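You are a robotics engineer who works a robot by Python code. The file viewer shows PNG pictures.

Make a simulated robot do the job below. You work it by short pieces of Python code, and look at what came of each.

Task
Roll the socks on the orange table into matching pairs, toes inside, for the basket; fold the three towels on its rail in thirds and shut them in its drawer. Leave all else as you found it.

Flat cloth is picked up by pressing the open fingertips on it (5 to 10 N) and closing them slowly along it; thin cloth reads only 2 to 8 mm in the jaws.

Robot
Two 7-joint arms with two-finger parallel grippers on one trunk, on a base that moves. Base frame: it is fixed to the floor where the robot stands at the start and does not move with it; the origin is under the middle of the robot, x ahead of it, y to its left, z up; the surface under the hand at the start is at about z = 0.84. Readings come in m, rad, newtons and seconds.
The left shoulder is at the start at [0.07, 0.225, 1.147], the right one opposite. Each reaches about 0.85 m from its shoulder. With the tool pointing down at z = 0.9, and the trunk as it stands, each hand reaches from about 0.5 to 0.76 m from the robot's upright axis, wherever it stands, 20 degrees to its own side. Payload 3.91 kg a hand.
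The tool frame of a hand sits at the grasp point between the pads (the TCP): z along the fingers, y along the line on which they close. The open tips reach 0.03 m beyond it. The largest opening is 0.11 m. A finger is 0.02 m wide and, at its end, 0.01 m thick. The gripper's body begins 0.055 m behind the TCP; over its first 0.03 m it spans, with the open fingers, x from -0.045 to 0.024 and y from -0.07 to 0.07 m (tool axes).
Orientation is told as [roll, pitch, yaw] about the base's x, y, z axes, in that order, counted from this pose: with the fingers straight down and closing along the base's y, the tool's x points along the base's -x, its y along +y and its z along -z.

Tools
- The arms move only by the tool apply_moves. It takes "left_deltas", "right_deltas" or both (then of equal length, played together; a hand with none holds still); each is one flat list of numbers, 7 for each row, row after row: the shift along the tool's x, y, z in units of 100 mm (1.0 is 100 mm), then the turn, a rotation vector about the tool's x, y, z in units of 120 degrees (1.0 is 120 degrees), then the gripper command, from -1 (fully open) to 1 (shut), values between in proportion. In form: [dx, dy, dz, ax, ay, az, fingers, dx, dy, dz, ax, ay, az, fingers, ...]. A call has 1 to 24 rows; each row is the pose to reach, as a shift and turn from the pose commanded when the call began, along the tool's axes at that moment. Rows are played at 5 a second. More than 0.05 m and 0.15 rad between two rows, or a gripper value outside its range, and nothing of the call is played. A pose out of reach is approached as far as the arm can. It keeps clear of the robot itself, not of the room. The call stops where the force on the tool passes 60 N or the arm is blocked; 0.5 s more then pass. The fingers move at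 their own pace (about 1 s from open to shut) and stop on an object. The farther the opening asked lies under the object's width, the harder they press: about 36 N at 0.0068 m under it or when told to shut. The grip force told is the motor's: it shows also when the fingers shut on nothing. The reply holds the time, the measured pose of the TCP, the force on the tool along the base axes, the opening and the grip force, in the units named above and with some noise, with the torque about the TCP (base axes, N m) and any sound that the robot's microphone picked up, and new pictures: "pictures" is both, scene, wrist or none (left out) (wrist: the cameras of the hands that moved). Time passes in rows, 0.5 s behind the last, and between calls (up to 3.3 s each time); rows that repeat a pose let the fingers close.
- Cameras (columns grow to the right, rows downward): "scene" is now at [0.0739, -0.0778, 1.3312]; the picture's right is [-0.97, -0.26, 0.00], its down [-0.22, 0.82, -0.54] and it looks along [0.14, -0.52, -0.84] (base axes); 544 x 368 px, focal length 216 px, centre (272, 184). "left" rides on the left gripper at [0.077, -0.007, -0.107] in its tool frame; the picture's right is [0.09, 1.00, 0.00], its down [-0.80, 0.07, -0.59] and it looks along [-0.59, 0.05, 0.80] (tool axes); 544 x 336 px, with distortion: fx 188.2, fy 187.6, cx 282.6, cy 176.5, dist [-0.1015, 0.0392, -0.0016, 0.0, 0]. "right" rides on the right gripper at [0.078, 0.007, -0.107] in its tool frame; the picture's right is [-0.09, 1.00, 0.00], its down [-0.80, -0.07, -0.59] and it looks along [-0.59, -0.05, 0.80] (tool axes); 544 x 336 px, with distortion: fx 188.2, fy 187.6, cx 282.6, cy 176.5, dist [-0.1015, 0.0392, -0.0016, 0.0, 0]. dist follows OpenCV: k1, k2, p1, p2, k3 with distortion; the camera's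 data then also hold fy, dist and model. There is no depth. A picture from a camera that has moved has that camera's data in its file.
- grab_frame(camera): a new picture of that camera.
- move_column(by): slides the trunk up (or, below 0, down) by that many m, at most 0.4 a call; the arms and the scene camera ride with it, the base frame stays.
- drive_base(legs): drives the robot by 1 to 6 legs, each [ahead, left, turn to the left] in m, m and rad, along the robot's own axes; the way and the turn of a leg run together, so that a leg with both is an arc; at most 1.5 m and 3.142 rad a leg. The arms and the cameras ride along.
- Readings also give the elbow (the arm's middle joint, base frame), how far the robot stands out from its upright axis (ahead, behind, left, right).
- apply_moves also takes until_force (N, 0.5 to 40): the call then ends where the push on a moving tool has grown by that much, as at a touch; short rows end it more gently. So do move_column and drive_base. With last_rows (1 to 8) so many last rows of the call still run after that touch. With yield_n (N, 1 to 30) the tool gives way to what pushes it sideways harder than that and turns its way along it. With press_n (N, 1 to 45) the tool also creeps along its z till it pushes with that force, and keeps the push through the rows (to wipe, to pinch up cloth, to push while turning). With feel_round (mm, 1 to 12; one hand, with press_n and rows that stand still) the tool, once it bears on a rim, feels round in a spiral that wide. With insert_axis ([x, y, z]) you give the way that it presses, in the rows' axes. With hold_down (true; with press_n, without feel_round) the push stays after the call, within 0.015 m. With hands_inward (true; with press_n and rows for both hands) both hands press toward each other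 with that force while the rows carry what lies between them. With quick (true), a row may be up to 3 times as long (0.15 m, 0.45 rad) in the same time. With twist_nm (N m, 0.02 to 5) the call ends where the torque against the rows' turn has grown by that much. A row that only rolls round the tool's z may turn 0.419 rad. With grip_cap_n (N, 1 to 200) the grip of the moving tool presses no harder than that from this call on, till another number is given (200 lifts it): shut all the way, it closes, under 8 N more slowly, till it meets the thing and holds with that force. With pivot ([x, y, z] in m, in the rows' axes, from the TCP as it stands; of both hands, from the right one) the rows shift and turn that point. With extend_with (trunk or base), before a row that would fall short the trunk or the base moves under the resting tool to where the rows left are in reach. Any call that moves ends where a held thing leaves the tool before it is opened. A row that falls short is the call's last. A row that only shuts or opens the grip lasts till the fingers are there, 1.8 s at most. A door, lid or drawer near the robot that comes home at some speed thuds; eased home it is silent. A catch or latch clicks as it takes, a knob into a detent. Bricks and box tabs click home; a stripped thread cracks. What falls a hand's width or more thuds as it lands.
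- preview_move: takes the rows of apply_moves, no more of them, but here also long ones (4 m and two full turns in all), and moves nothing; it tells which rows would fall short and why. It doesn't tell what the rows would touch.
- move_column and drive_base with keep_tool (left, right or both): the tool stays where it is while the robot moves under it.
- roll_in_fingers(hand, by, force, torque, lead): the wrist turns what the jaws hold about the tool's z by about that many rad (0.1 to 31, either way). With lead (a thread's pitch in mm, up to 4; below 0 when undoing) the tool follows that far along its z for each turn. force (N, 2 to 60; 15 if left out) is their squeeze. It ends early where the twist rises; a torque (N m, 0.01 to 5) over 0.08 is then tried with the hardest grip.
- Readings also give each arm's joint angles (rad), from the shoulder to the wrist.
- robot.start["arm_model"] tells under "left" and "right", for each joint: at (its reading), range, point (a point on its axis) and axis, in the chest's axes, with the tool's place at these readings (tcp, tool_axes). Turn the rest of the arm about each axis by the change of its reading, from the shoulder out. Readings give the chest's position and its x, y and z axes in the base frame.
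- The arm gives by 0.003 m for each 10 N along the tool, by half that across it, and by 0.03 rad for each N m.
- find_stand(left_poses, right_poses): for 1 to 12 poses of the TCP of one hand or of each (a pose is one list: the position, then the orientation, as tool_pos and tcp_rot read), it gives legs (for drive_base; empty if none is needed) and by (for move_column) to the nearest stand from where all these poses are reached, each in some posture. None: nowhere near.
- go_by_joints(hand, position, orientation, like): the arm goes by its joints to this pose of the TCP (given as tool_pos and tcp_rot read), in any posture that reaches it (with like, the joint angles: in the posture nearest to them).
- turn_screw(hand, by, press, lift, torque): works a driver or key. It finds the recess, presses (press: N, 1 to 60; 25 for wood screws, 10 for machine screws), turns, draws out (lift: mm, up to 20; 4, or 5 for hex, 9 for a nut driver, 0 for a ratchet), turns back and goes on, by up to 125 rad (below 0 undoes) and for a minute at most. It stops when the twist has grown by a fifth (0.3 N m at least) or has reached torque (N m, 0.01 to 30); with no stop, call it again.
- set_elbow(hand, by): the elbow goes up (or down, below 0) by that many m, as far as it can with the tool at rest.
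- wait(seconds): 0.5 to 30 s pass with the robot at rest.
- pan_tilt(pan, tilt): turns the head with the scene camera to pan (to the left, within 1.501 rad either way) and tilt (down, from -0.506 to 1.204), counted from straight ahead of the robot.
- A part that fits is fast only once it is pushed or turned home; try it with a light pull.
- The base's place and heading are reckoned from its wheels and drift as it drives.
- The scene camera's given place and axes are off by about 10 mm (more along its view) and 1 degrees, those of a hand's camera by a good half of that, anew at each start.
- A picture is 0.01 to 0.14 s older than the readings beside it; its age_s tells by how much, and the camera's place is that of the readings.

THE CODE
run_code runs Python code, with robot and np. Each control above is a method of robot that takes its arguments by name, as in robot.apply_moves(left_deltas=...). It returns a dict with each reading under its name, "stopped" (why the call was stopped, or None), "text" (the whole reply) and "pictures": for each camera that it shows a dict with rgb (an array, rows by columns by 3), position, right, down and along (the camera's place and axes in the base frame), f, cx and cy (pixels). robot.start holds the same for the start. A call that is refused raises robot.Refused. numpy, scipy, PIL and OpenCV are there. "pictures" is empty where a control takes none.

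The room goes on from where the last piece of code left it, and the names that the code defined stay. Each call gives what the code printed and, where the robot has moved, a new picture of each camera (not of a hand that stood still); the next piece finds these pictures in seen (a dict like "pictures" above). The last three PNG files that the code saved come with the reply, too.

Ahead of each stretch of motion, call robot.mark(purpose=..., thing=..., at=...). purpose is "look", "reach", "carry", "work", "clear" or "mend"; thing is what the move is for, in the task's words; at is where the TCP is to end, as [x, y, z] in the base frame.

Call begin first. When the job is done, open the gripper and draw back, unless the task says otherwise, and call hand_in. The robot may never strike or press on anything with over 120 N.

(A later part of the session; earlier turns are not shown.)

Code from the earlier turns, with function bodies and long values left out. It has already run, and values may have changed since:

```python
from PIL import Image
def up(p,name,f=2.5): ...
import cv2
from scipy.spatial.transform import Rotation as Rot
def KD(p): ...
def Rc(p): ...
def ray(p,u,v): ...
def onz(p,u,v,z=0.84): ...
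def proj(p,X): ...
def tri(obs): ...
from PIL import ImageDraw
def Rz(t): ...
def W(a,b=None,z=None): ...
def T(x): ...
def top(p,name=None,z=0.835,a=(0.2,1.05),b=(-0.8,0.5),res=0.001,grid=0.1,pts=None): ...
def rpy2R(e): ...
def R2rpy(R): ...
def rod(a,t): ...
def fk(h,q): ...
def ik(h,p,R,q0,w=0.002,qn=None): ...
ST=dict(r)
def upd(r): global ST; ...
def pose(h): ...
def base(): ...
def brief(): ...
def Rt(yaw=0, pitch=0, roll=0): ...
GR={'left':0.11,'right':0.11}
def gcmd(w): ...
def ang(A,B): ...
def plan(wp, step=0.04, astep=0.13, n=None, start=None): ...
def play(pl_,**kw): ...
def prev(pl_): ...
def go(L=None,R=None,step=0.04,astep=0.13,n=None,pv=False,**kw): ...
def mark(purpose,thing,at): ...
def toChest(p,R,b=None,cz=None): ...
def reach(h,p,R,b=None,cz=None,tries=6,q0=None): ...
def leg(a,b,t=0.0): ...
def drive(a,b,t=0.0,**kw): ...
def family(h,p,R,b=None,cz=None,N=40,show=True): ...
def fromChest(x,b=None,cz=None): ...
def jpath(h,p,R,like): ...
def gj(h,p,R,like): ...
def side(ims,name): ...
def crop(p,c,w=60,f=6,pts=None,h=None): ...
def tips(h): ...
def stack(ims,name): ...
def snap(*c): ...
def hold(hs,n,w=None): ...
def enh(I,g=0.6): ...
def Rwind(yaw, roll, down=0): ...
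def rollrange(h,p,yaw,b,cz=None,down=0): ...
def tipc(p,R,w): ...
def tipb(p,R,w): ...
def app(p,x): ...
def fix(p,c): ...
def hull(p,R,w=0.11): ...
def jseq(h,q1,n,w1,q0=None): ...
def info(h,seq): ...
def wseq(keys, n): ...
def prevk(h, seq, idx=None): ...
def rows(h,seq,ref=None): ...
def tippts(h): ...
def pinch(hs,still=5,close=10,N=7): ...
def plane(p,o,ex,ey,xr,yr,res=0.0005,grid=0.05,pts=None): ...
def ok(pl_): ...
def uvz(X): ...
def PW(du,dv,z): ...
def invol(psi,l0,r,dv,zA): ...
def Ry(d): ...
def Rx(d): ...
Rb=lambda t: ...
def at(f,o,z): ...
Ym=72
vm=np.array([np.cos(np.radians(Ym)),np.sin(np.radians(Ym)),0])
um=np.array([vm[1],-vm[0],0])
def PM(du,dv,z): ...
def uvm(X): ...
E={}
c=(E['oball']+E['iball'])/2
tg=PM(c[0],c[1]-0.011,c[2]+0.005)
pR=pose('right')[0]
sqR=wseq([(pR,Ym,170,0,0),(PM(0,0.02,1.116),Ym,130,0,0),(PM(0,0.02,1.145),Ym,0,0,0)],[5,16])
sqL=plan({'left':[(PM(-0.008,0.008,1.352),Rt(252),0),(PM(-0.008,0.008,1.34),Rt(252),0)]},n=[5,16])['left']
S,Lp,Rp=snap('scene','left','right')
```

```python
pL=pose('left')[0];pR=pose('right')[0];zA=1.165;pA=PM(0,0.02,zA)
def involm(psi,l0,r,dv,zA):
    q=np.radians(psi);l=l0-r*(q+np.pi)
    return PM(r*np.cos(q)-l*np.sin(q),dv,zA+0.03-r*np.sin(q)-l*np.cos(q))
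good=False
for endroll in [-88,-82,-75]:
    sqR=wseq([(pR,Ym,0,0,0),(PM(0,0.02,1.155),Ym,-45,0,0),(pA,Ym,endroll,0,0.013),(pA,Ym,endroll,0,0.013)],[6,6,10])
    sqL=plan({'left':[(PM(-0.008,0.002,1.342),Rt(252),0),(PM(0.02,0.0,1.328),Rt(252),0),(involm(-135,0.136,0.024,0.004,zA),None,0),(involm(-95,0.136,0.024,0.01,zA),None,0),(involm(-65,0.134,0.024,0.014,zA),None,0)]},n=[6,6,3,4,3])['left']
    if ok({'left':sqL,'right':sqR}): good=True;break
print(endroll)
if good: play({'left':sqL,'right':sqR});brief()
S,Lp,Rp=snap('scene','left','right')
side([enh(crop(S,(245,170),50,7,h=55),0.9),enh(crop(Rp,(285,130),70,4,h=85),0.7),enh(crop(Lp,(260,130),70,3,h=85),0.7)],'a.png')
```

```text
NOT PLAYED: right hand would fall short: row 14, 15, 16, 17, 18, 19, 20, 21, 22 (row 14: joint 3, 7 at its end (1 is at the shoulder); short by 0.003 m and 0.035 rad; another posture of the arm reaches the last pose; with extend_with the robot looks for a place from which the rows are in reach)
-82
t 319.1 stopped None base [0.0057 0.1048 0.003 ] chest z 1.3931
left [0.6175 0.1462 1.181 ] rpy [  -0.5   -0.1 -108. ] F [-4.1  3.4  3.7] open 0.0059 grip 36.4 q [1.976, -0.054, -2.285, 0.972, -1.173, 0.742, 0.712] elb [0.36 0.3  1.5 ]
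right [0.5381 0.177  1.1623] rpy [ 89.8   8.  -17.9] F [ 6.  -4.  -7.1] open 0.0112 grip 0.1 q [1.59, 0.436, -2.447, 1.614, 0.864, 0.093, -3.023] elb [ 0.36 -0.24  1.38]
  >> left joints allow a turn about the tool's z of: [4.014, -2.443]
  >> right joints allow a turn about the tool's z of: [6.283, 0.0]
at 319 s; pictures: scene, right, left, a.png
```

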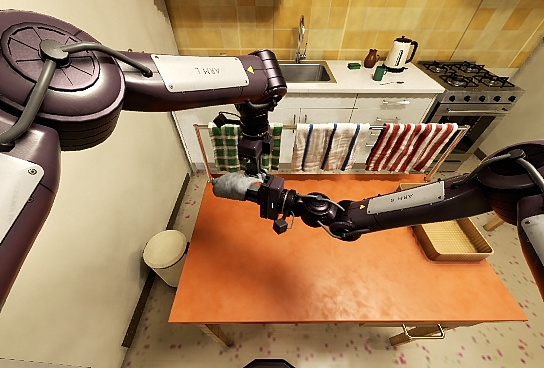

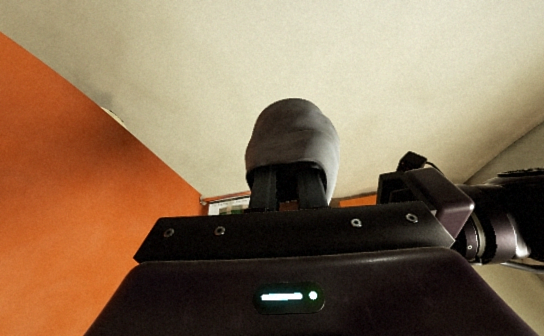

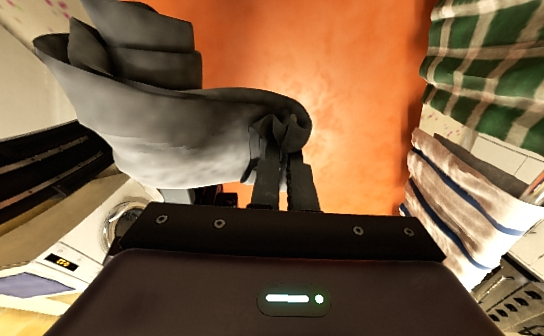

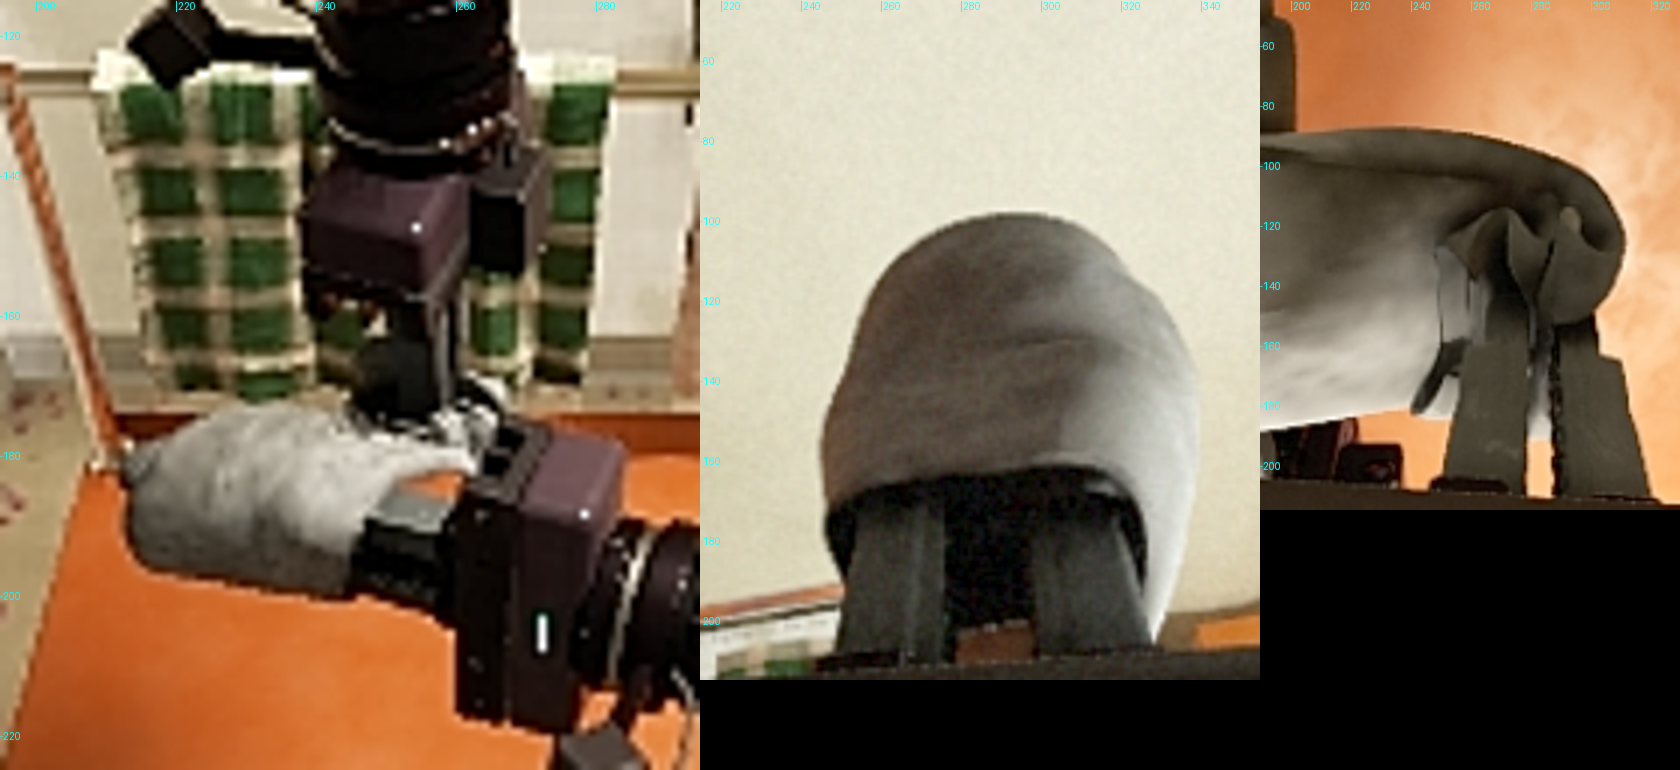

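```python
pL=pose('left')[0]
Lw=[(PM(0.068,0.018,1.178),None,0),(PM(0.074,0.018,1.182),None,0.04),(PM(0.072,0.025,1.235),None,0.07),(PM(0.008,0.069,1.235),None,0.11),(PM(0.002,0.069,1.162),None,0.11)]
pl_=plan({'left':Lw},n=[2,3,3,4,3])
mark('reach','grey sock roll',Lw[-1][0])
if ok(pl_): play(pl_);brief()
S,Lp,Rp=snap('scene','left','right')
side([enh(crop(S,(240,175),50,7,h=55),0.9),enh(crop(Rp,(285,140),70,4,h=85),0.7),enh(crop(Lp,(285,130),90,3,h=100),0.7)],'a.png')
```

```text
t 323.6 stopped None base [0.0057 0.1048 0.003 ] chest z 1.3938
left [0.5554 0.2255 1.1615] rpy [  -0.1    0.2 -108.3] F [-0.5 -0.5 -0.8] open 0.1096 grip 0.1 q [2.054, 0.325, -2.211, 1.492, -1.134, 0.485, 0.806] elb [0.34 0.41 1.52]
right [0.5365 0.179  1.1646] rpy [ 90.    7.7 -17.7] F [ 2.6 -0.2 -5.5] open 0.0123 grip 0.0 q [1.592, 0.433, -2.445, 1.616, 0.866, 0.093, -3.026] elb [ 0.36 -0.23  1.38]
  >> left joints allow a turn about the tool's z of: [4.014, -2.269]
at 324 s; pictures: scene, left, a.png
```

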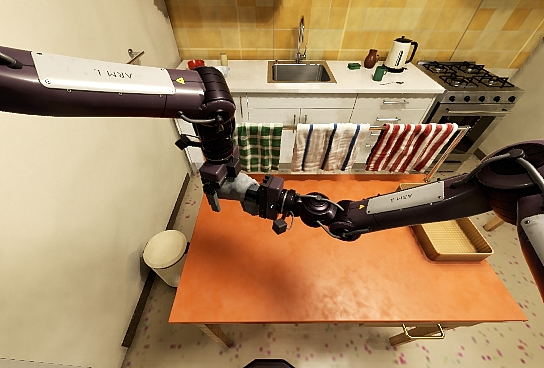

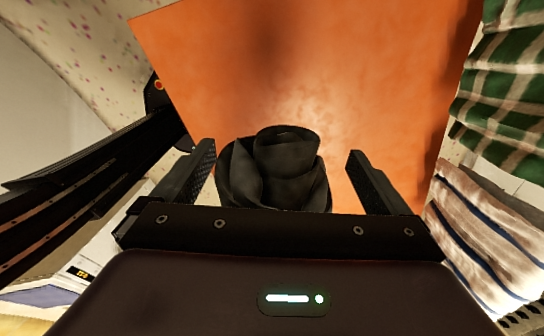

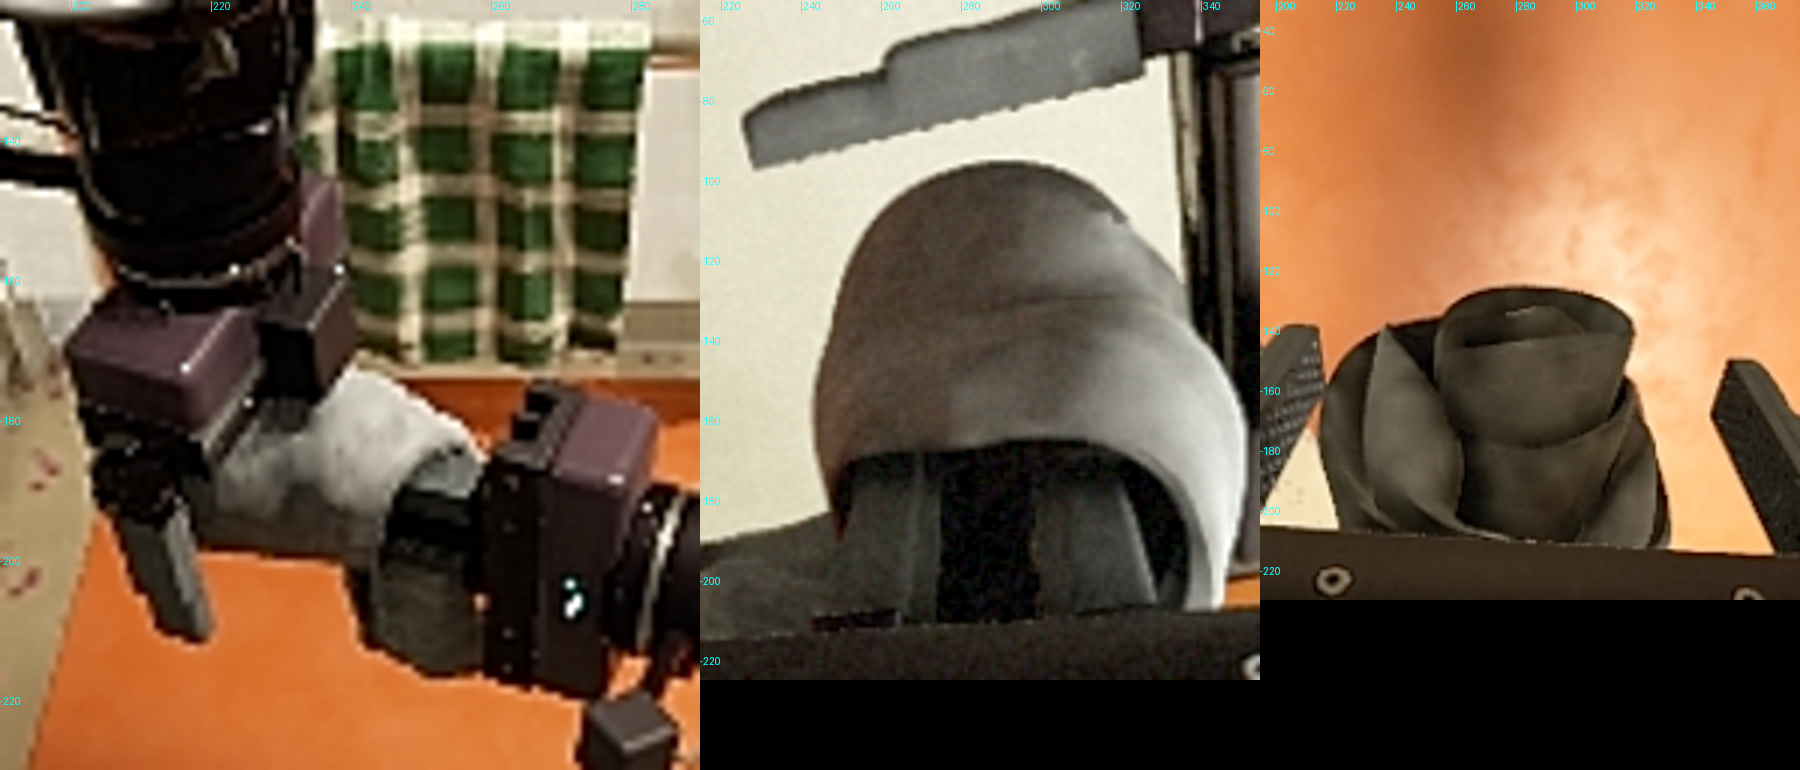

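```python
def Rax(a,d): return Rot.from_rotvec(np.radians(d)*np.array(a)).as_matrix()
good=False
for lean in [32,25,18]:
    pl_=plan({'left':[(PM(0.002,0.069,1.163),Rax(vm,lean)@Rt(252),0.075),(None,None,0),(None,None,0)]},n=[5,5,3])
    if ok(pl_): good=True;break
print(lean)
if good:
    play(pl_,grip_cap_n=15);brief()
    mark('clear','core of the grey sock roll',PM(0,-0.03,1.16))
    go(R=[(None,None,0.009),(None,None,0.009)],n=[1,2])
    pR=pose('right')[0];pL=pose('left')[0];GR['right']=0.009
    sqR=wseq([(pR,Ym,-82,0,0.009),(pR-0.008*vm,Ym,-70,0,0.009),(pR-0.035*vm-[0,0,0.004],Ym,-58,0,0.0115)],[3,6])
    if ok({'right':sqR}): play({'right':sqR})
    brief()
S,Lp,Rp=snap('scene','left','right')
side([enh(crop(S,(245,175),50,7,h=55),0.9),enh(crop(Rp,(285,140),70,4,h=85),0.7),enh(crop(Lp,(285,130),90,3,h=100),0.7)],'a.png')
```

```text
NOT PLAYED: left hand would fall short: row 4, 5, 6, 7, 8, 9, 10, 11, 12, 13 (row 4: joint 3, 5 at its end (1 is at the shoulder); short by 0.001 m and 0.07 rad; no clear posture reaches the last pose from here; it does with the base 0.1 m ahead and 0.0 to the left; it does with the tool turned by [-0.157, -0.209, 0.0] rad about the base axes; with extend_with the robot looks for a place from which the rows are in reach)
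NOT PLAYED: left hand would fall short: row 7, 8, 9, 10, 11, 12, 13 (row 7: joint 3, 5 at its end (1 is at the shoulder); short by 0.003 m and 0.052 rad; no clear posture reaches the last pose from here; it does with the base 0.1 m ahead and 0.0 to the left; it does with the tool turned by [0.017, -0.244, -0.07] rad about the base axes; with extend_with the robot looks for a place from which the rows are in reach)
18
t 330.3 stopped None base [0.0057 0.1048 0.003 ] chest z 1.3921
left [0.554  0.2258 1.1627] rpy [ -17.7   -0.1 -108.1] F [-0.4  5.2  0.2] open 0.0232 grip 10.4 q [2.002, 0.01, -2.436, 1.096, -1.316, 0.951, 0.541] elb [0.36 0.32 1.5 ]
right [0.5365 0.1767 1.1642] rpy [ 90.    8.  -17.9] F [ 2.2 -5.6 -3.5] open 0.0122 grip 0.0 q [1.597, 0.44, -2.447, 1.623, 0.866, 0.091, -3.025] elb [ 0.36 -0.24  1.38]
  >> left joints allow a turn about the tool's z of: [3.665, -2.443]
t 334.1 stopped None base [0.0057 0.1048 0.003 ] chest z 1.3925
left [0.5535 0.2243 1.1626] rpy [ -17.9   -0.1 -108. ] F [-0.1  1.3 -0.6] open 0.0141 grip 12.1 q [1.998, 0.005, -2.436, 1.089, -1.319, 0.955, 0.541] elb [0.36 0.32 1.5 ]
right [0.5252 0.1454 1.1603] rpy [ 90.   31.9 -17.9] F [ 2.1 -0.3 -1.3] open 0.0101 grip 0.1 q [1.52, 0.611, -2.332, 1.705, 0.756, 0.199, -2.728] elb [ 0.33 -0.28  1.37]
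  >> right joints allow a turn about the tool's z of: [6.283, -0.349]
at 334 s; pictures: scene, right, left, a.png
```

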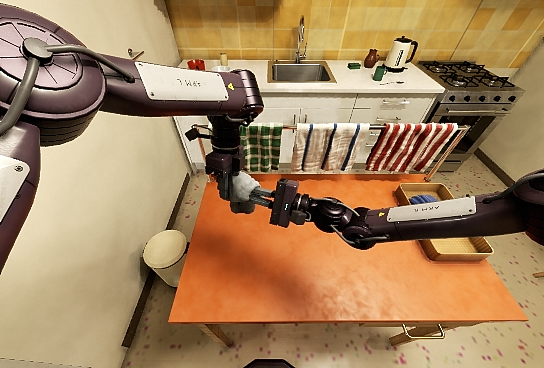

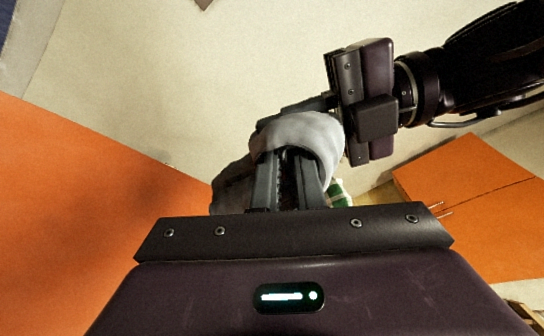

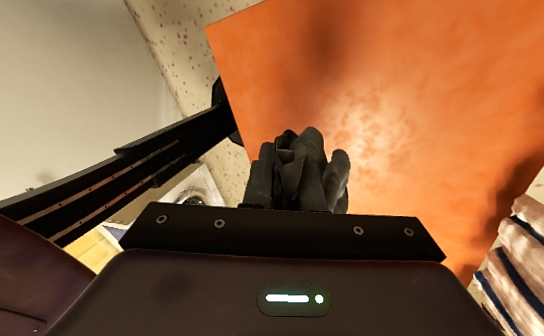

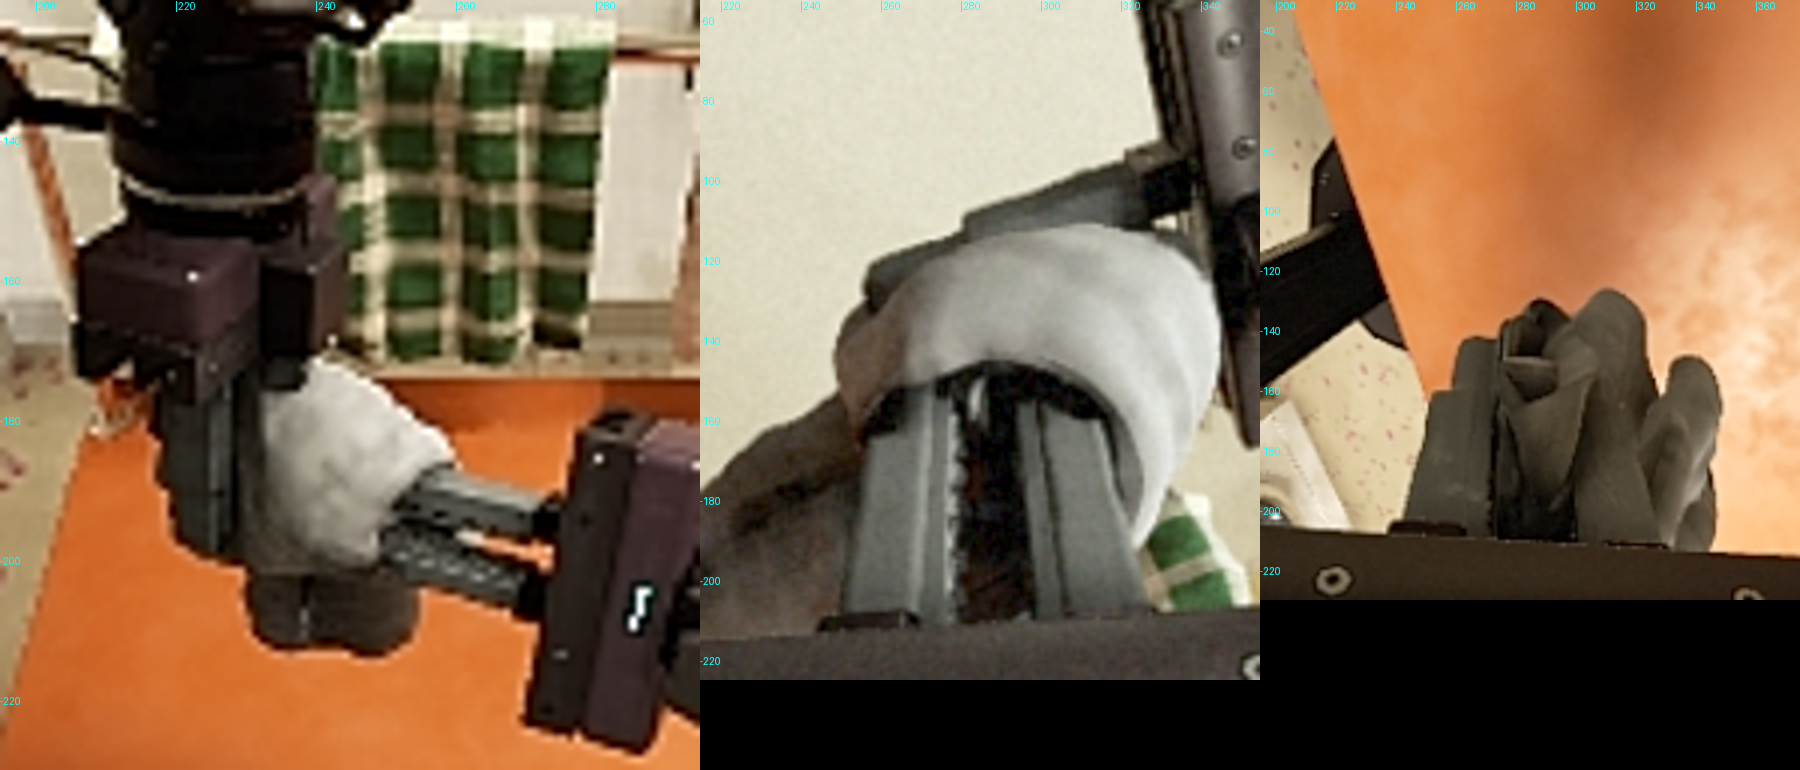

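```python
import inspect
brief()
print(GR)
```

```text
t 334.1 stopped None base [0.0057 0.1048 0.003 ] chest z 1.3925
left [0.5535 0.2243 1.1626] rpy [ -17.9   -0.1 -108. ] F [-0.1  1.3 -0.6] open 0.0141 grip 12.1 q [1.998, 0.005, -2.436, 1.089, -1.319, 0.955, 0.541] elb [0.36 0.32 1.5 ]
right [0.5252 0.1454 1.1603] rpy [ 90.   31.9 -17.9] F [ 2.1 -0.3 -1.3] open 0.0101 grip 0.1 q [1.52, 0.611, -2.332, 1.705, 0.756, 0.199, -2.728] elb [ 0.33 -0.28  1.37]
  >> right joints allow a turn about the tool's z of: [6.283, -0.349]
{'left': np.float64(0.0), 'right': np.float64(0.0115)}
at 334 s; pictures: none, as the robot has not moved
```

```python
s,l,r_=snap('scene','left','right')
Image.fromarray(s['rgb']).resize((1088,736),Image.BICUBIC).save('s.png')
side([Image.fromarray(l['rgb']).resize((816,504),Image.BICUBIC),Image.fromarray(r_['rgb']).resize((816,504),Image.BICUBIC)],'w.png')
print(vm,um)
print(robot.start['text'])
```

```text
[0.309  0.9511 0.    ] [ 0.9511 -0.309   0.    ]
clock: 0.0
left_tool_pos: [0.3679, -0.0751, 0.9517]
left_tcp_rot: [0.0, 0.002, 0.0]
left_force: [0.0, 0.0, 0.0]
left_ft_torque: [0.0, 0.0, 0.0]
left_opening: 0.11
left_grip_force: 0.1
left_joint angles: [2.531, -0.162, -2.208, 1.881, -0.515, 0.684, -2.604]
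left_elbow: [0.248, 0.161, 1.38]
right_tool_pos: [0.3035, -0.3244, 0.9308]
right_tcp_rot: [0.0, 0.002, -0.002]
right_force: [0.0, 0.0, 0.0]
right_ft_torque: [0.0, 0.0, 0.0]
right_opening: 0.11
right_grip_force: 0.0
right_joint angles: [0.044, 1.92, 0.035, 2.454, -1.346, 0.276, 2.484]
right_elbow: [0.086, -0.507, 1.251]
trunk travel left (down, up): [-0.642, 0.298]
robot x, y, heading: [0.0013, -0.0038, -0.005]
stands out: [0.42, 0.26, 0.29, 0.59]
chest position: [0.0032, -0.0024, 1.1466]
chest axes: [[1.0, 0.0, -0.0028], [0.0, 1.0, 0.0021], [0.0028, -0.0021, 1.0]]
head pan, tilt: [-1.309, 1.002]
at 335 s; pictures: s.png, w.png
```

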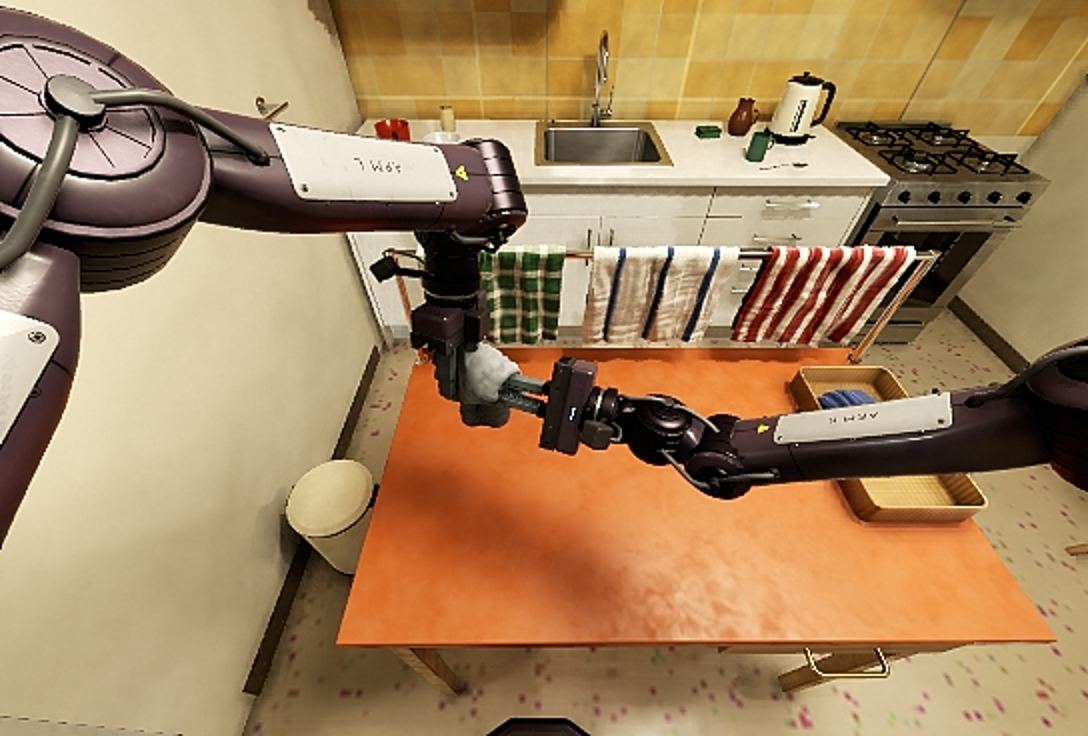

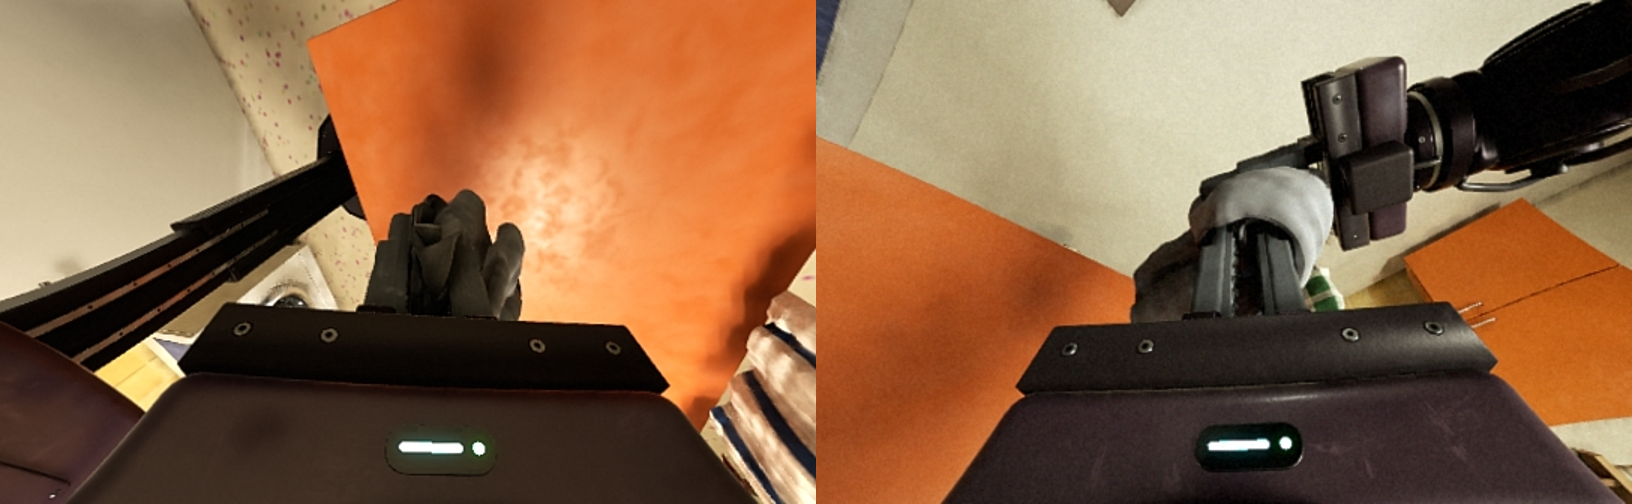

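```python
p0,_=pose('right')
keys=[(p0,72,-58,0,0.0115),(p0-0.025*vm,72,-52,0,0.0115),(p0-0.05*vm,72,-45,0,0.0115),(p0-0.085*vm,72,-30,0,0.0115)]
seq=wseq(keys,[4,3,3]);info('right',seq)
pl_={'right':seq}
if ok(pl_):
    mark('clear','grey socks',seq[-1][0]); play(pl_); brief()
s,l,r_=snap('scene','left','right')
side([crop(s,(250,190),70,5),Image.fromarray(r_['rgb']).resize((816,504),Image.BICUBIC)],'w.png')
```

```text
right 10 max step 0.013 max turn 0.087 lowest 1.077
t 337.7 stopped None base [0.0057 0.1048 0.003 ] chest z 1.3924
left [0.5537 0.2239 1.1627] rpy [ -17.9   -0.1 -108. ] F [-0.3 -0.4  0. ] open 0.0141 grip 12.0 q [1.998, 0.003, -2.438, 1.087, -1.318, 0.958, 0.539] elb [0.36 0.32 1.5 ]
right [0.4994 0.0642 1.1606] rpy [ 89.9  60.1 -18.1] F [ 0.4 -1.3 -2.9] open 0.0101 grip 0.0 q [1.4, 0.958, -2.154, 1.855, 0.555, 0.408, -2.407] elb [ 0.26 -0.36  1.35]
  >> right joints allow a turn about the tool's z of: [5.76, -0.698]
at 338 s; pictures: scene, right, w.png
```

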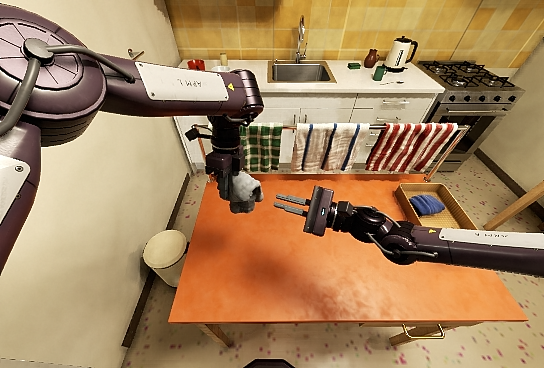

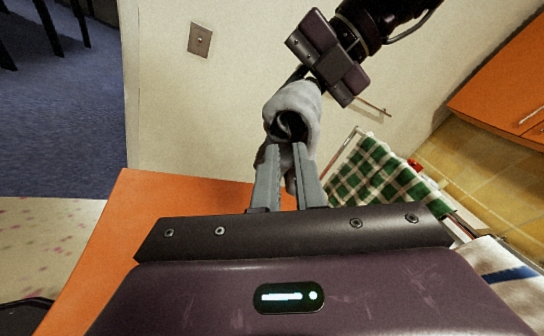

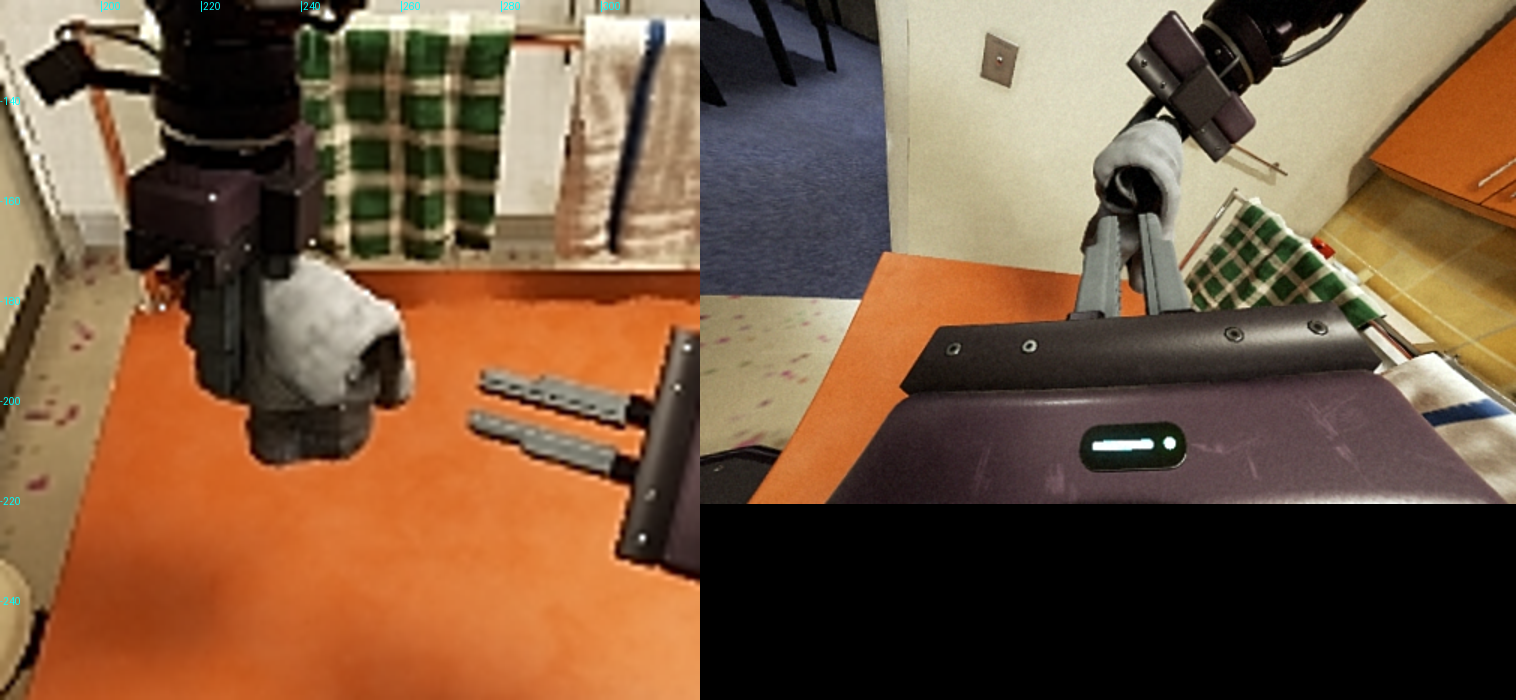

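```python
PICS={'s338':s}
p0,_=pose('right')
for bb in [(0.0,-0.45),(0.0,-0.55),(0.0,-0.62),(0.05,-0.35)]:
  for cz in [1.2,1.3,1.39]:
    o=[]
    for p,R in [((0.53,-0.52,1.02),Ry(np.radians(-10))@Rt(270)),((0.632,-0.52,0.888),Ry(np.radians(-40))@Rt(270))]:
        q,e=reach('left',np.array(p),R,b=np.array([*bb,0]),cz=cz,tries=1); o.append((np.round(q,2),round(e,4)))
    print(bb,cz,o)
side([crop(seen['right'],(290,130),60,6)],'w.png')
```

```text
(0.0, -0.45) 1.2 [(array([ 2.03, -0.19, -2.06,  1.07, -1.28,  0.66,  1.25]), np.float64(0.0)), (array([ 1.72, -0.37, -2.54,  0.64, -0.84,  0.83,  1.3 ]), np.float64(0.0247))]
(0.0, -0.45) 1.3 [(array([ 1.83, -0.2 , -2.11,  1.07, -1.16,  0.5 ,  1.3 ]), np.float64(0.0)), (array([ 1.48, -0.37, -2.54,  0.51, -0.81,  0.68,  1.25]), np.float64(0.0384))]
(0.0, -0.45) 1.39 [(array([ 1.63, -0.25, -2.2 ,  0.94, -1.06,  0.41,  1.28]), np.float64(0.0)), (array([ 1.27, -0.37, -2.54,  0.37, -0.74,  0.56,  1.19]), np.float64(0.0609))]
(0.0, -0.55) 1.2 [(array([ 2.09,  0.12, -2.09,  1.39, -1.23,  0.58,  1.23]), np.float64(0.0)), (array([ 1.68, -0.2 , -2.38,  0.63, -1.09,  0.71,  0.97]), np.float64(0.0))]
(0.0, -0.55) 1.3 [(array([ 1.9 ,  0.11, -2.14,  1.38, -1.1 ,  0.42,  1.27]), np.float64(0.0)), (array([ 1.38, -0.31, -2.54,  0.31, -0.97,  0.75,  0.96]), np.float64(0.0033))]
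(0.0, -0.55) 1.39 [(array([ 1.7 ,  0.07, -2.18,  1.27, -1.02,  0.29,  1.24]), np.float64(0.0)), (array([ 1.21, -0.3 , -2.54,  0.24, -0.83,  0.62,  0.99]), np.float64(0.0279))]
(0.0, -0.62) 1.2 [(array([ 2.14,  0.3 , -2.15,  1.52, -1.21,  0.56,  1.16]), np.float64(0.0)), (array([ 1.74,  0.02, -2.32,  0.85, -1.07,  0.6 ,  0.93]), np.float64(0.0))]
(0.0, -0.62) 1.3 [(array([ 1.95,  0.29, -2.21,  1.51, -1.07,  0.39,  1.2 ]), np.float64(0.0)), (array([ 1.5 , -0.07, -2.4 ,  0.61, -0.95,  0.59,  0.91]), np.float64(0.0))]
(0.0, -0.62) 1.39 [(array([ 1.76,  0.24, -2.26,  1.41, -0.96,  0.28,  1.19]), np.float64(0.0)), (array([ 1.21, -0.2 , -2.54,  0.24, -0.82,  0.66,  0.9 ]), np.float64(0.0125))]
(0.05, -0.35) 1.2 [(array([ 1.92, -0.37, -1.82,  0.93, -1.44,  0.48,  1.3 ]), np.float64(0.014)), (array([ 1.59, -0.37, -1.91,  0.64, -1.24,  0.27,  1.07]), np.float64(0.0555))]
(0.05, -0.35) 1.3 [(array([ 1.62, -0.37, -1.74,  0.85, -1.44,  0.15,  1.23]), np.float64(0.0127)), (array([ 0.9 , -0.37, -0.57,  0.54, -0.81, -1.26, -0.13]), np.float64(0.0531))]
(0.05, -0.35) 1.39 [(array([ 1.29, -0.37, -1.51,  0.69, -1.43, -0.29,  1.03]), np.float64(0.0173)), (array([ 0.8 , -0.37, -0.64,  0.46, -0.51, -1.13, -0.39]), np.float64(0.0665))]
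at 338 s; pictures: w.png
```

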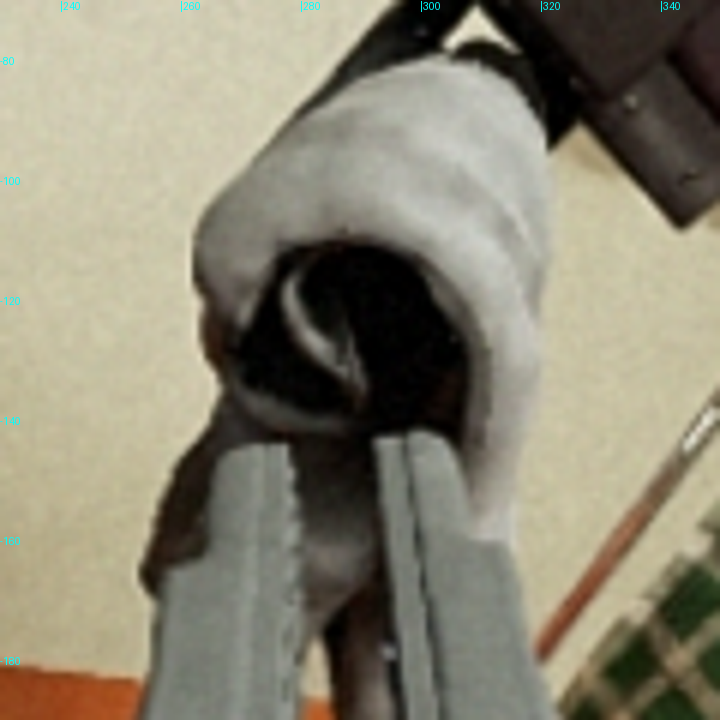

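```python
for bb in [(0.0,-0.45),(0.0,-0.55),(0.0,-0.62),(0.05,-0.35),(0.05,-0.45)]:
  for cz in [1.2,1.3,1.39]:
    o=[]
    for p,R in [((0.53,-0.52,1.02),Ry(-10)@Rt(270)),((0.632,-0.52,0.888),Ry(-40)@Rt(270))]:
        q,e=reach('left',np.array(p),R,b=np.array([*bb,0]),cz=cz,tries=1); o.append((np.round(q,2).tolist(),round(float(e),4)))
    print(bb,cz,o)
top(s,'t.png',z=0.90,a=(0.3,1.0),b=(-0.8,-0.2),grid=0.05)
```

```text
(0.0, -0.45) 1.2 [([2.07, -0.11, -2.01, 1.28, -1.2, 0.44, 1.4], 0.0), ([1.76, -0.21, -2.27, 1.16, -0.86, -0.24, 1.46], 0.0)]
(0.0, -0.45) 1.3 [([1.87, -0.14, -2.09, 1.26, -1.09, 0.28, 1.44], 0.0), ([1.49, -0.27, -2.34, 0.92, -0.74, -0.33, 1.35], 0.0)]
(0.0, -0.45) 1.39 [([1.66, -0.18, -2.16, 1.14, -1.01, 0.16, 1.39], 0.0), ([1.14, -0.35, -2.32, 0.49, -0.59, -0.35, 1.08], 0.0)]
(0.0, -0.55) 1.2 [([2.13, 0.19, -2.07, 1.57, -1.15, 0.38, 1.36], 0.0), ([1.83, 0.09, -2.3, 1.44, -0.77, -0.35, 1.37], 0.0)]
(0.0, -0.55) 1.3 [([1.93, 0.16, -2.14, 1.55, -1.04, 0.2, 1.38], 0.0), ([1.57, 0.04, -2.34, 1.24, -0.63, -0.44, 1.27], 0.0)]
(0.0, -0.55) 1.39 [([1.71, 0.13, -2.16, 1.43, -0.98, 0.05, 1.32], 0.0), ([1.3, -0.01, -2.32, 0.95, -0.49, -0.47, 1.09], 0.0)]
(0.0, -0.62) 1.2 [([2.18, 0.37, -2.14, 1.69, -1.13, 0.36, 1.28], 0.0), ([1.86, 0.29, -2.34, 1.57, -0.68, -0.38, 1.26], 0.0)]
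(0.0, -0.62) 1.3 [([1.99, 0.34, -2.22, 1.67, -0.99, 0.18, 1.3], 0.0), ([1.63, 0.21, -2.41, 1.38, -0.52, -0.46, 1.19], 0.0)]
(0.0, -0.62) 1.39 [([1.79, 0.29, -2.28, 1.57, -0.88, 0.05, 1.27], 0.0), ([1.39, 0.12, -2.46, 1.1, -0.38, -0.45, 1.12], 0.0)]
(0.05, -0.35) 1.2 [([1.92, -0.37, -1.77, 1.01, -1.44, 0.28, 1.38], 0.0018), ([1.49, -0.37, -1.86, 0.88, -1.1, -0.56, 1.22], 0.0)]
(0.05, -0.35) 1.3 [([1.59, -0.37, -1.69, 0.93, -1.44, -0.07, 1.31], 0.0004), ([1.17, -0.37, -1.77, 0.68, -0.8, -0.77, 0.83], 0.0)]
(0.05, -0.35) 1.39 [([1.19, -0.37, -1.38, 0.75, -1.42, -0.62, 1.02], 0.002), ([0.79, -0.37, -1.44, 0.49, -0.07, -0.86, -0.07], 0.0101)]
(0.05, -0.45) 1.2 [([2.1, -0.05, -1.94, 1.5, -1.21, 0.38, 1.55], 0.0), ([1.82, -0.19, -2.24, 1.37, -0.93, -0.33, 1.6], 0.0)]
(0.05, -0.45) 1.3 [([1.91, -0.09, -2.04, 1.48, -1.1, 0.2, 1.58], 0.0), ([1.55, -0.23, -2.32, 1.16, -0.81, -0.44, 1.49], 0.0)]
(0.05, -0.45) 1.39 [([1.71, -0.14, -2.15, 1.37, -1.0, 0.08, 1.54], 0.0), ([1.26, -0.28, -2.37, 0.85, -0.66, -0.48, 1.3], 0.0)]
at 338 s; pictures: t.png
```

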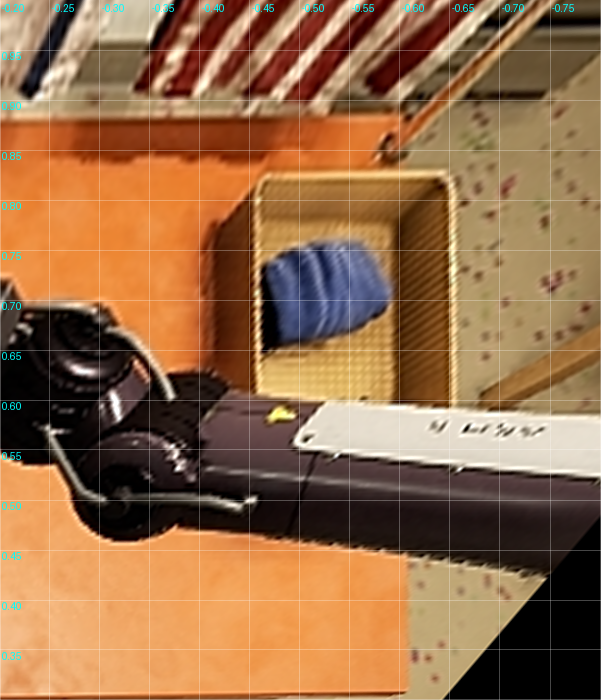

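```python
pl_=plan({'right':[((0.47,-0.08,1.17),Rwind(45,0,25),0.03),((0.50,-0.22,1.19),Rwind(0,0,65),0.05)],
          'left':[((0.55,0.20,1.155),Rax(vm,10)@Rt(260),0.0),((0.54,0.10,1.13),Ry(0)@Rt(270),0.0)]})
info('left',pl_['left']);info('right',pl_['right'])
if ok(pl_):
    mark('carry','grey socks',(0.54,-0.5,1.13)); play(pl_)
    PICS['a']=snap('scene','right')
    drive(0.0,-0.50); brief()
s,l,r_=snap('scene','left','right');PICS['b']=[s,l,r_]
Image.fromarray(s['rgb']).resize((1088,736),Image.BICUBIC).save('s.png')
top(s,'t.png',z=0.90,a=(0.3,1.0),b=(-0.8,-0.2),grid=0.05)
```

```text
left 15 max step 0.018 max turn 0.031 lowest 1.1
right 15 max step 0.023 max turn 0.13 lowest 1.094
t 348.1 stopped None base [-0.0043 -0.52    0.002 ] chest z 1.3929
left [ 0.5296 -0.5169  1.13  ] rpy [ -0.2  -0.1 -90. ] F [-0.  -0.5 -0.2] open 0.0137 grip 13.1 q [1.895, 0.049, -2.066, 1.314, -1.182, 0.433, 1.269] elb [ 0.36 -0.29  1.48]
right [ 0.4907 -0.8378  1.1916] rpy [ -0.1  25.3 179.8] F [ 1.5 -2.1 -1.9] open 0.0505 grip 0.0 q [1.918, 1.323, -1.808, 2.075, -1.29, -0.182, -0.836] elb [ 0.16 -1.03  1.42]
at 348 s; pictures: scene, right, left, s.png, t.png
```

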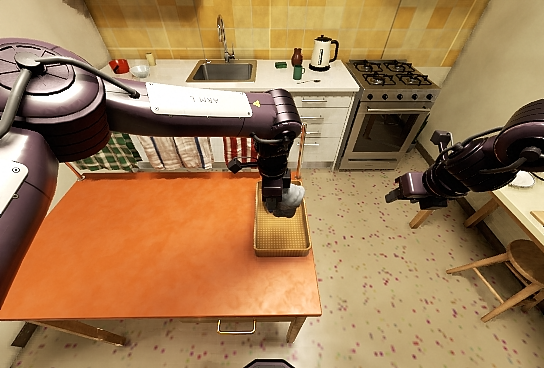

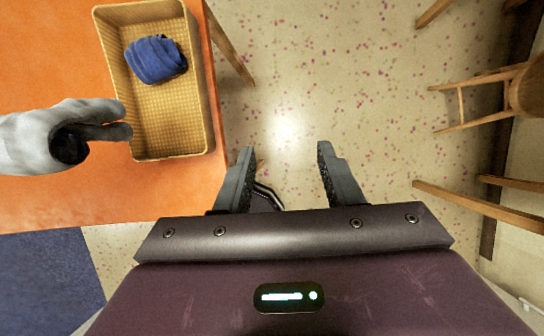

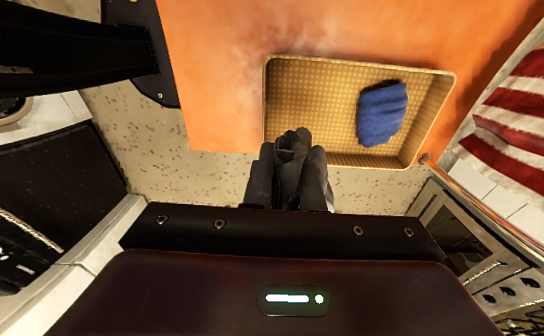

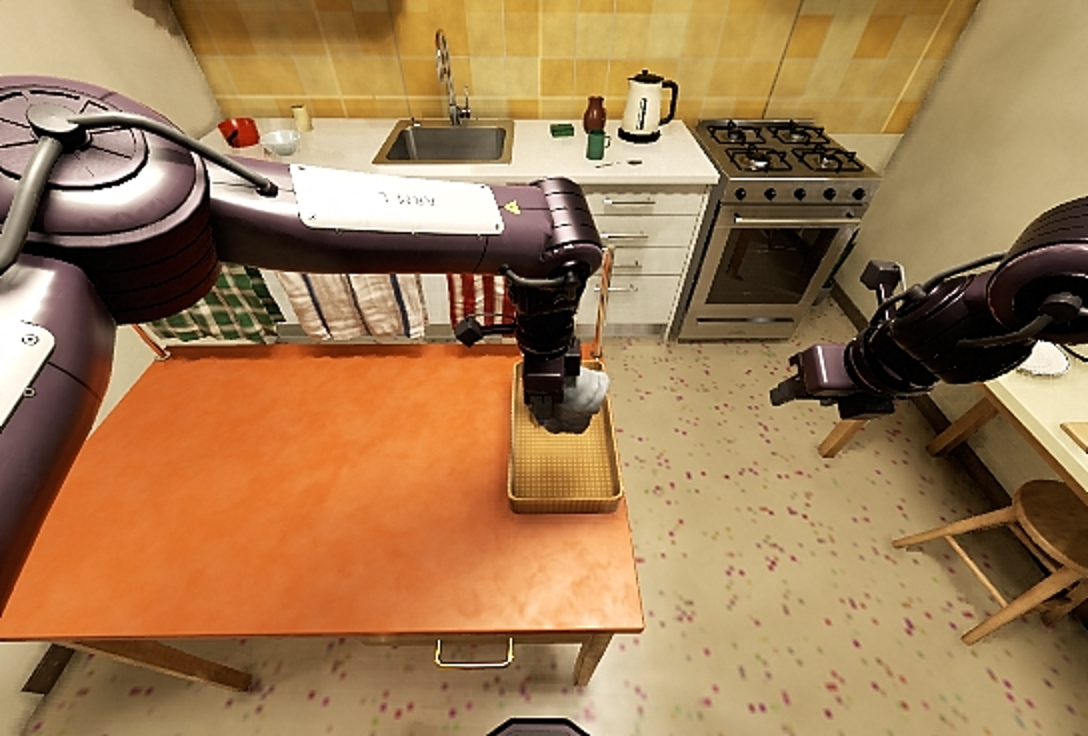

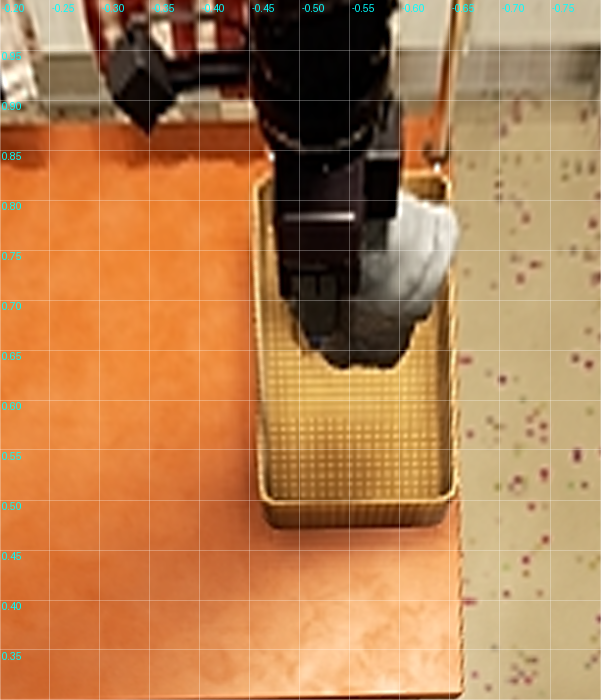

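```python
pl,Rl=pose('left')
# project right cam onto vertical plane b=-0.57
def front(p,bb,a=(0.35,0.8),z=(0.84,1.25),res=0.0006,grid=0.05):
    A=np.arange(a[0],a[1],res);Z=np.arange(z[1],z[0],-res);AA,ZZ=np.meshgrid(A,Z)
    X=W(np.stack([AA.ravel(),np.full(AA.size,bb),ZZ.ravel()],1));uv=proj(p,X).astype(np.float32)-0.5
    I=Image.fromarray(cv2.remap(p['rgb'],uv[:,0].reshape(AA.shape),uv[:,1].reshape(AA.shape),cv2.INTER_CUBIC));d=ImageDraw.Draw(I,'RGBA')
    for g in np.arange(np.ceil(a[0]/grid)*grid,a[1],grid): x=(g-a[0])/res;d.line([(x,0),(x,I.height)],fill=(255,255,255,70));d.text((x+2,2),f'{g:.2f}',fill=(0,255,255,255))
    for g in np.arange(np.ceil(z[0]/grid)*grid,z[1],grid): y=(z[1]-g)/res;d.line([(0,y),(I.width,y)],fill=(255,255,255,70));d.text((2,y),f'{g:.2f}',fill=(0,255,255,255))
    return I
side([front(r_,-0.59),crop(r_,(80,130),80,5)],'w.png')
side([top(l,z=0.902,a=(0.4,0.9),b=(-0.75,-0.35),grid=0.05),top(r_,z=0.902,a=(0.4,0.9),b=(-0.75,-0.35),grid=0.05),top(l,z=0.86,a=(0.4,0.9),b=(-0.75,-0.35),grid=0.05)],'t.png')
```

```text
at 348 s; pictures: w.png, t.png
```

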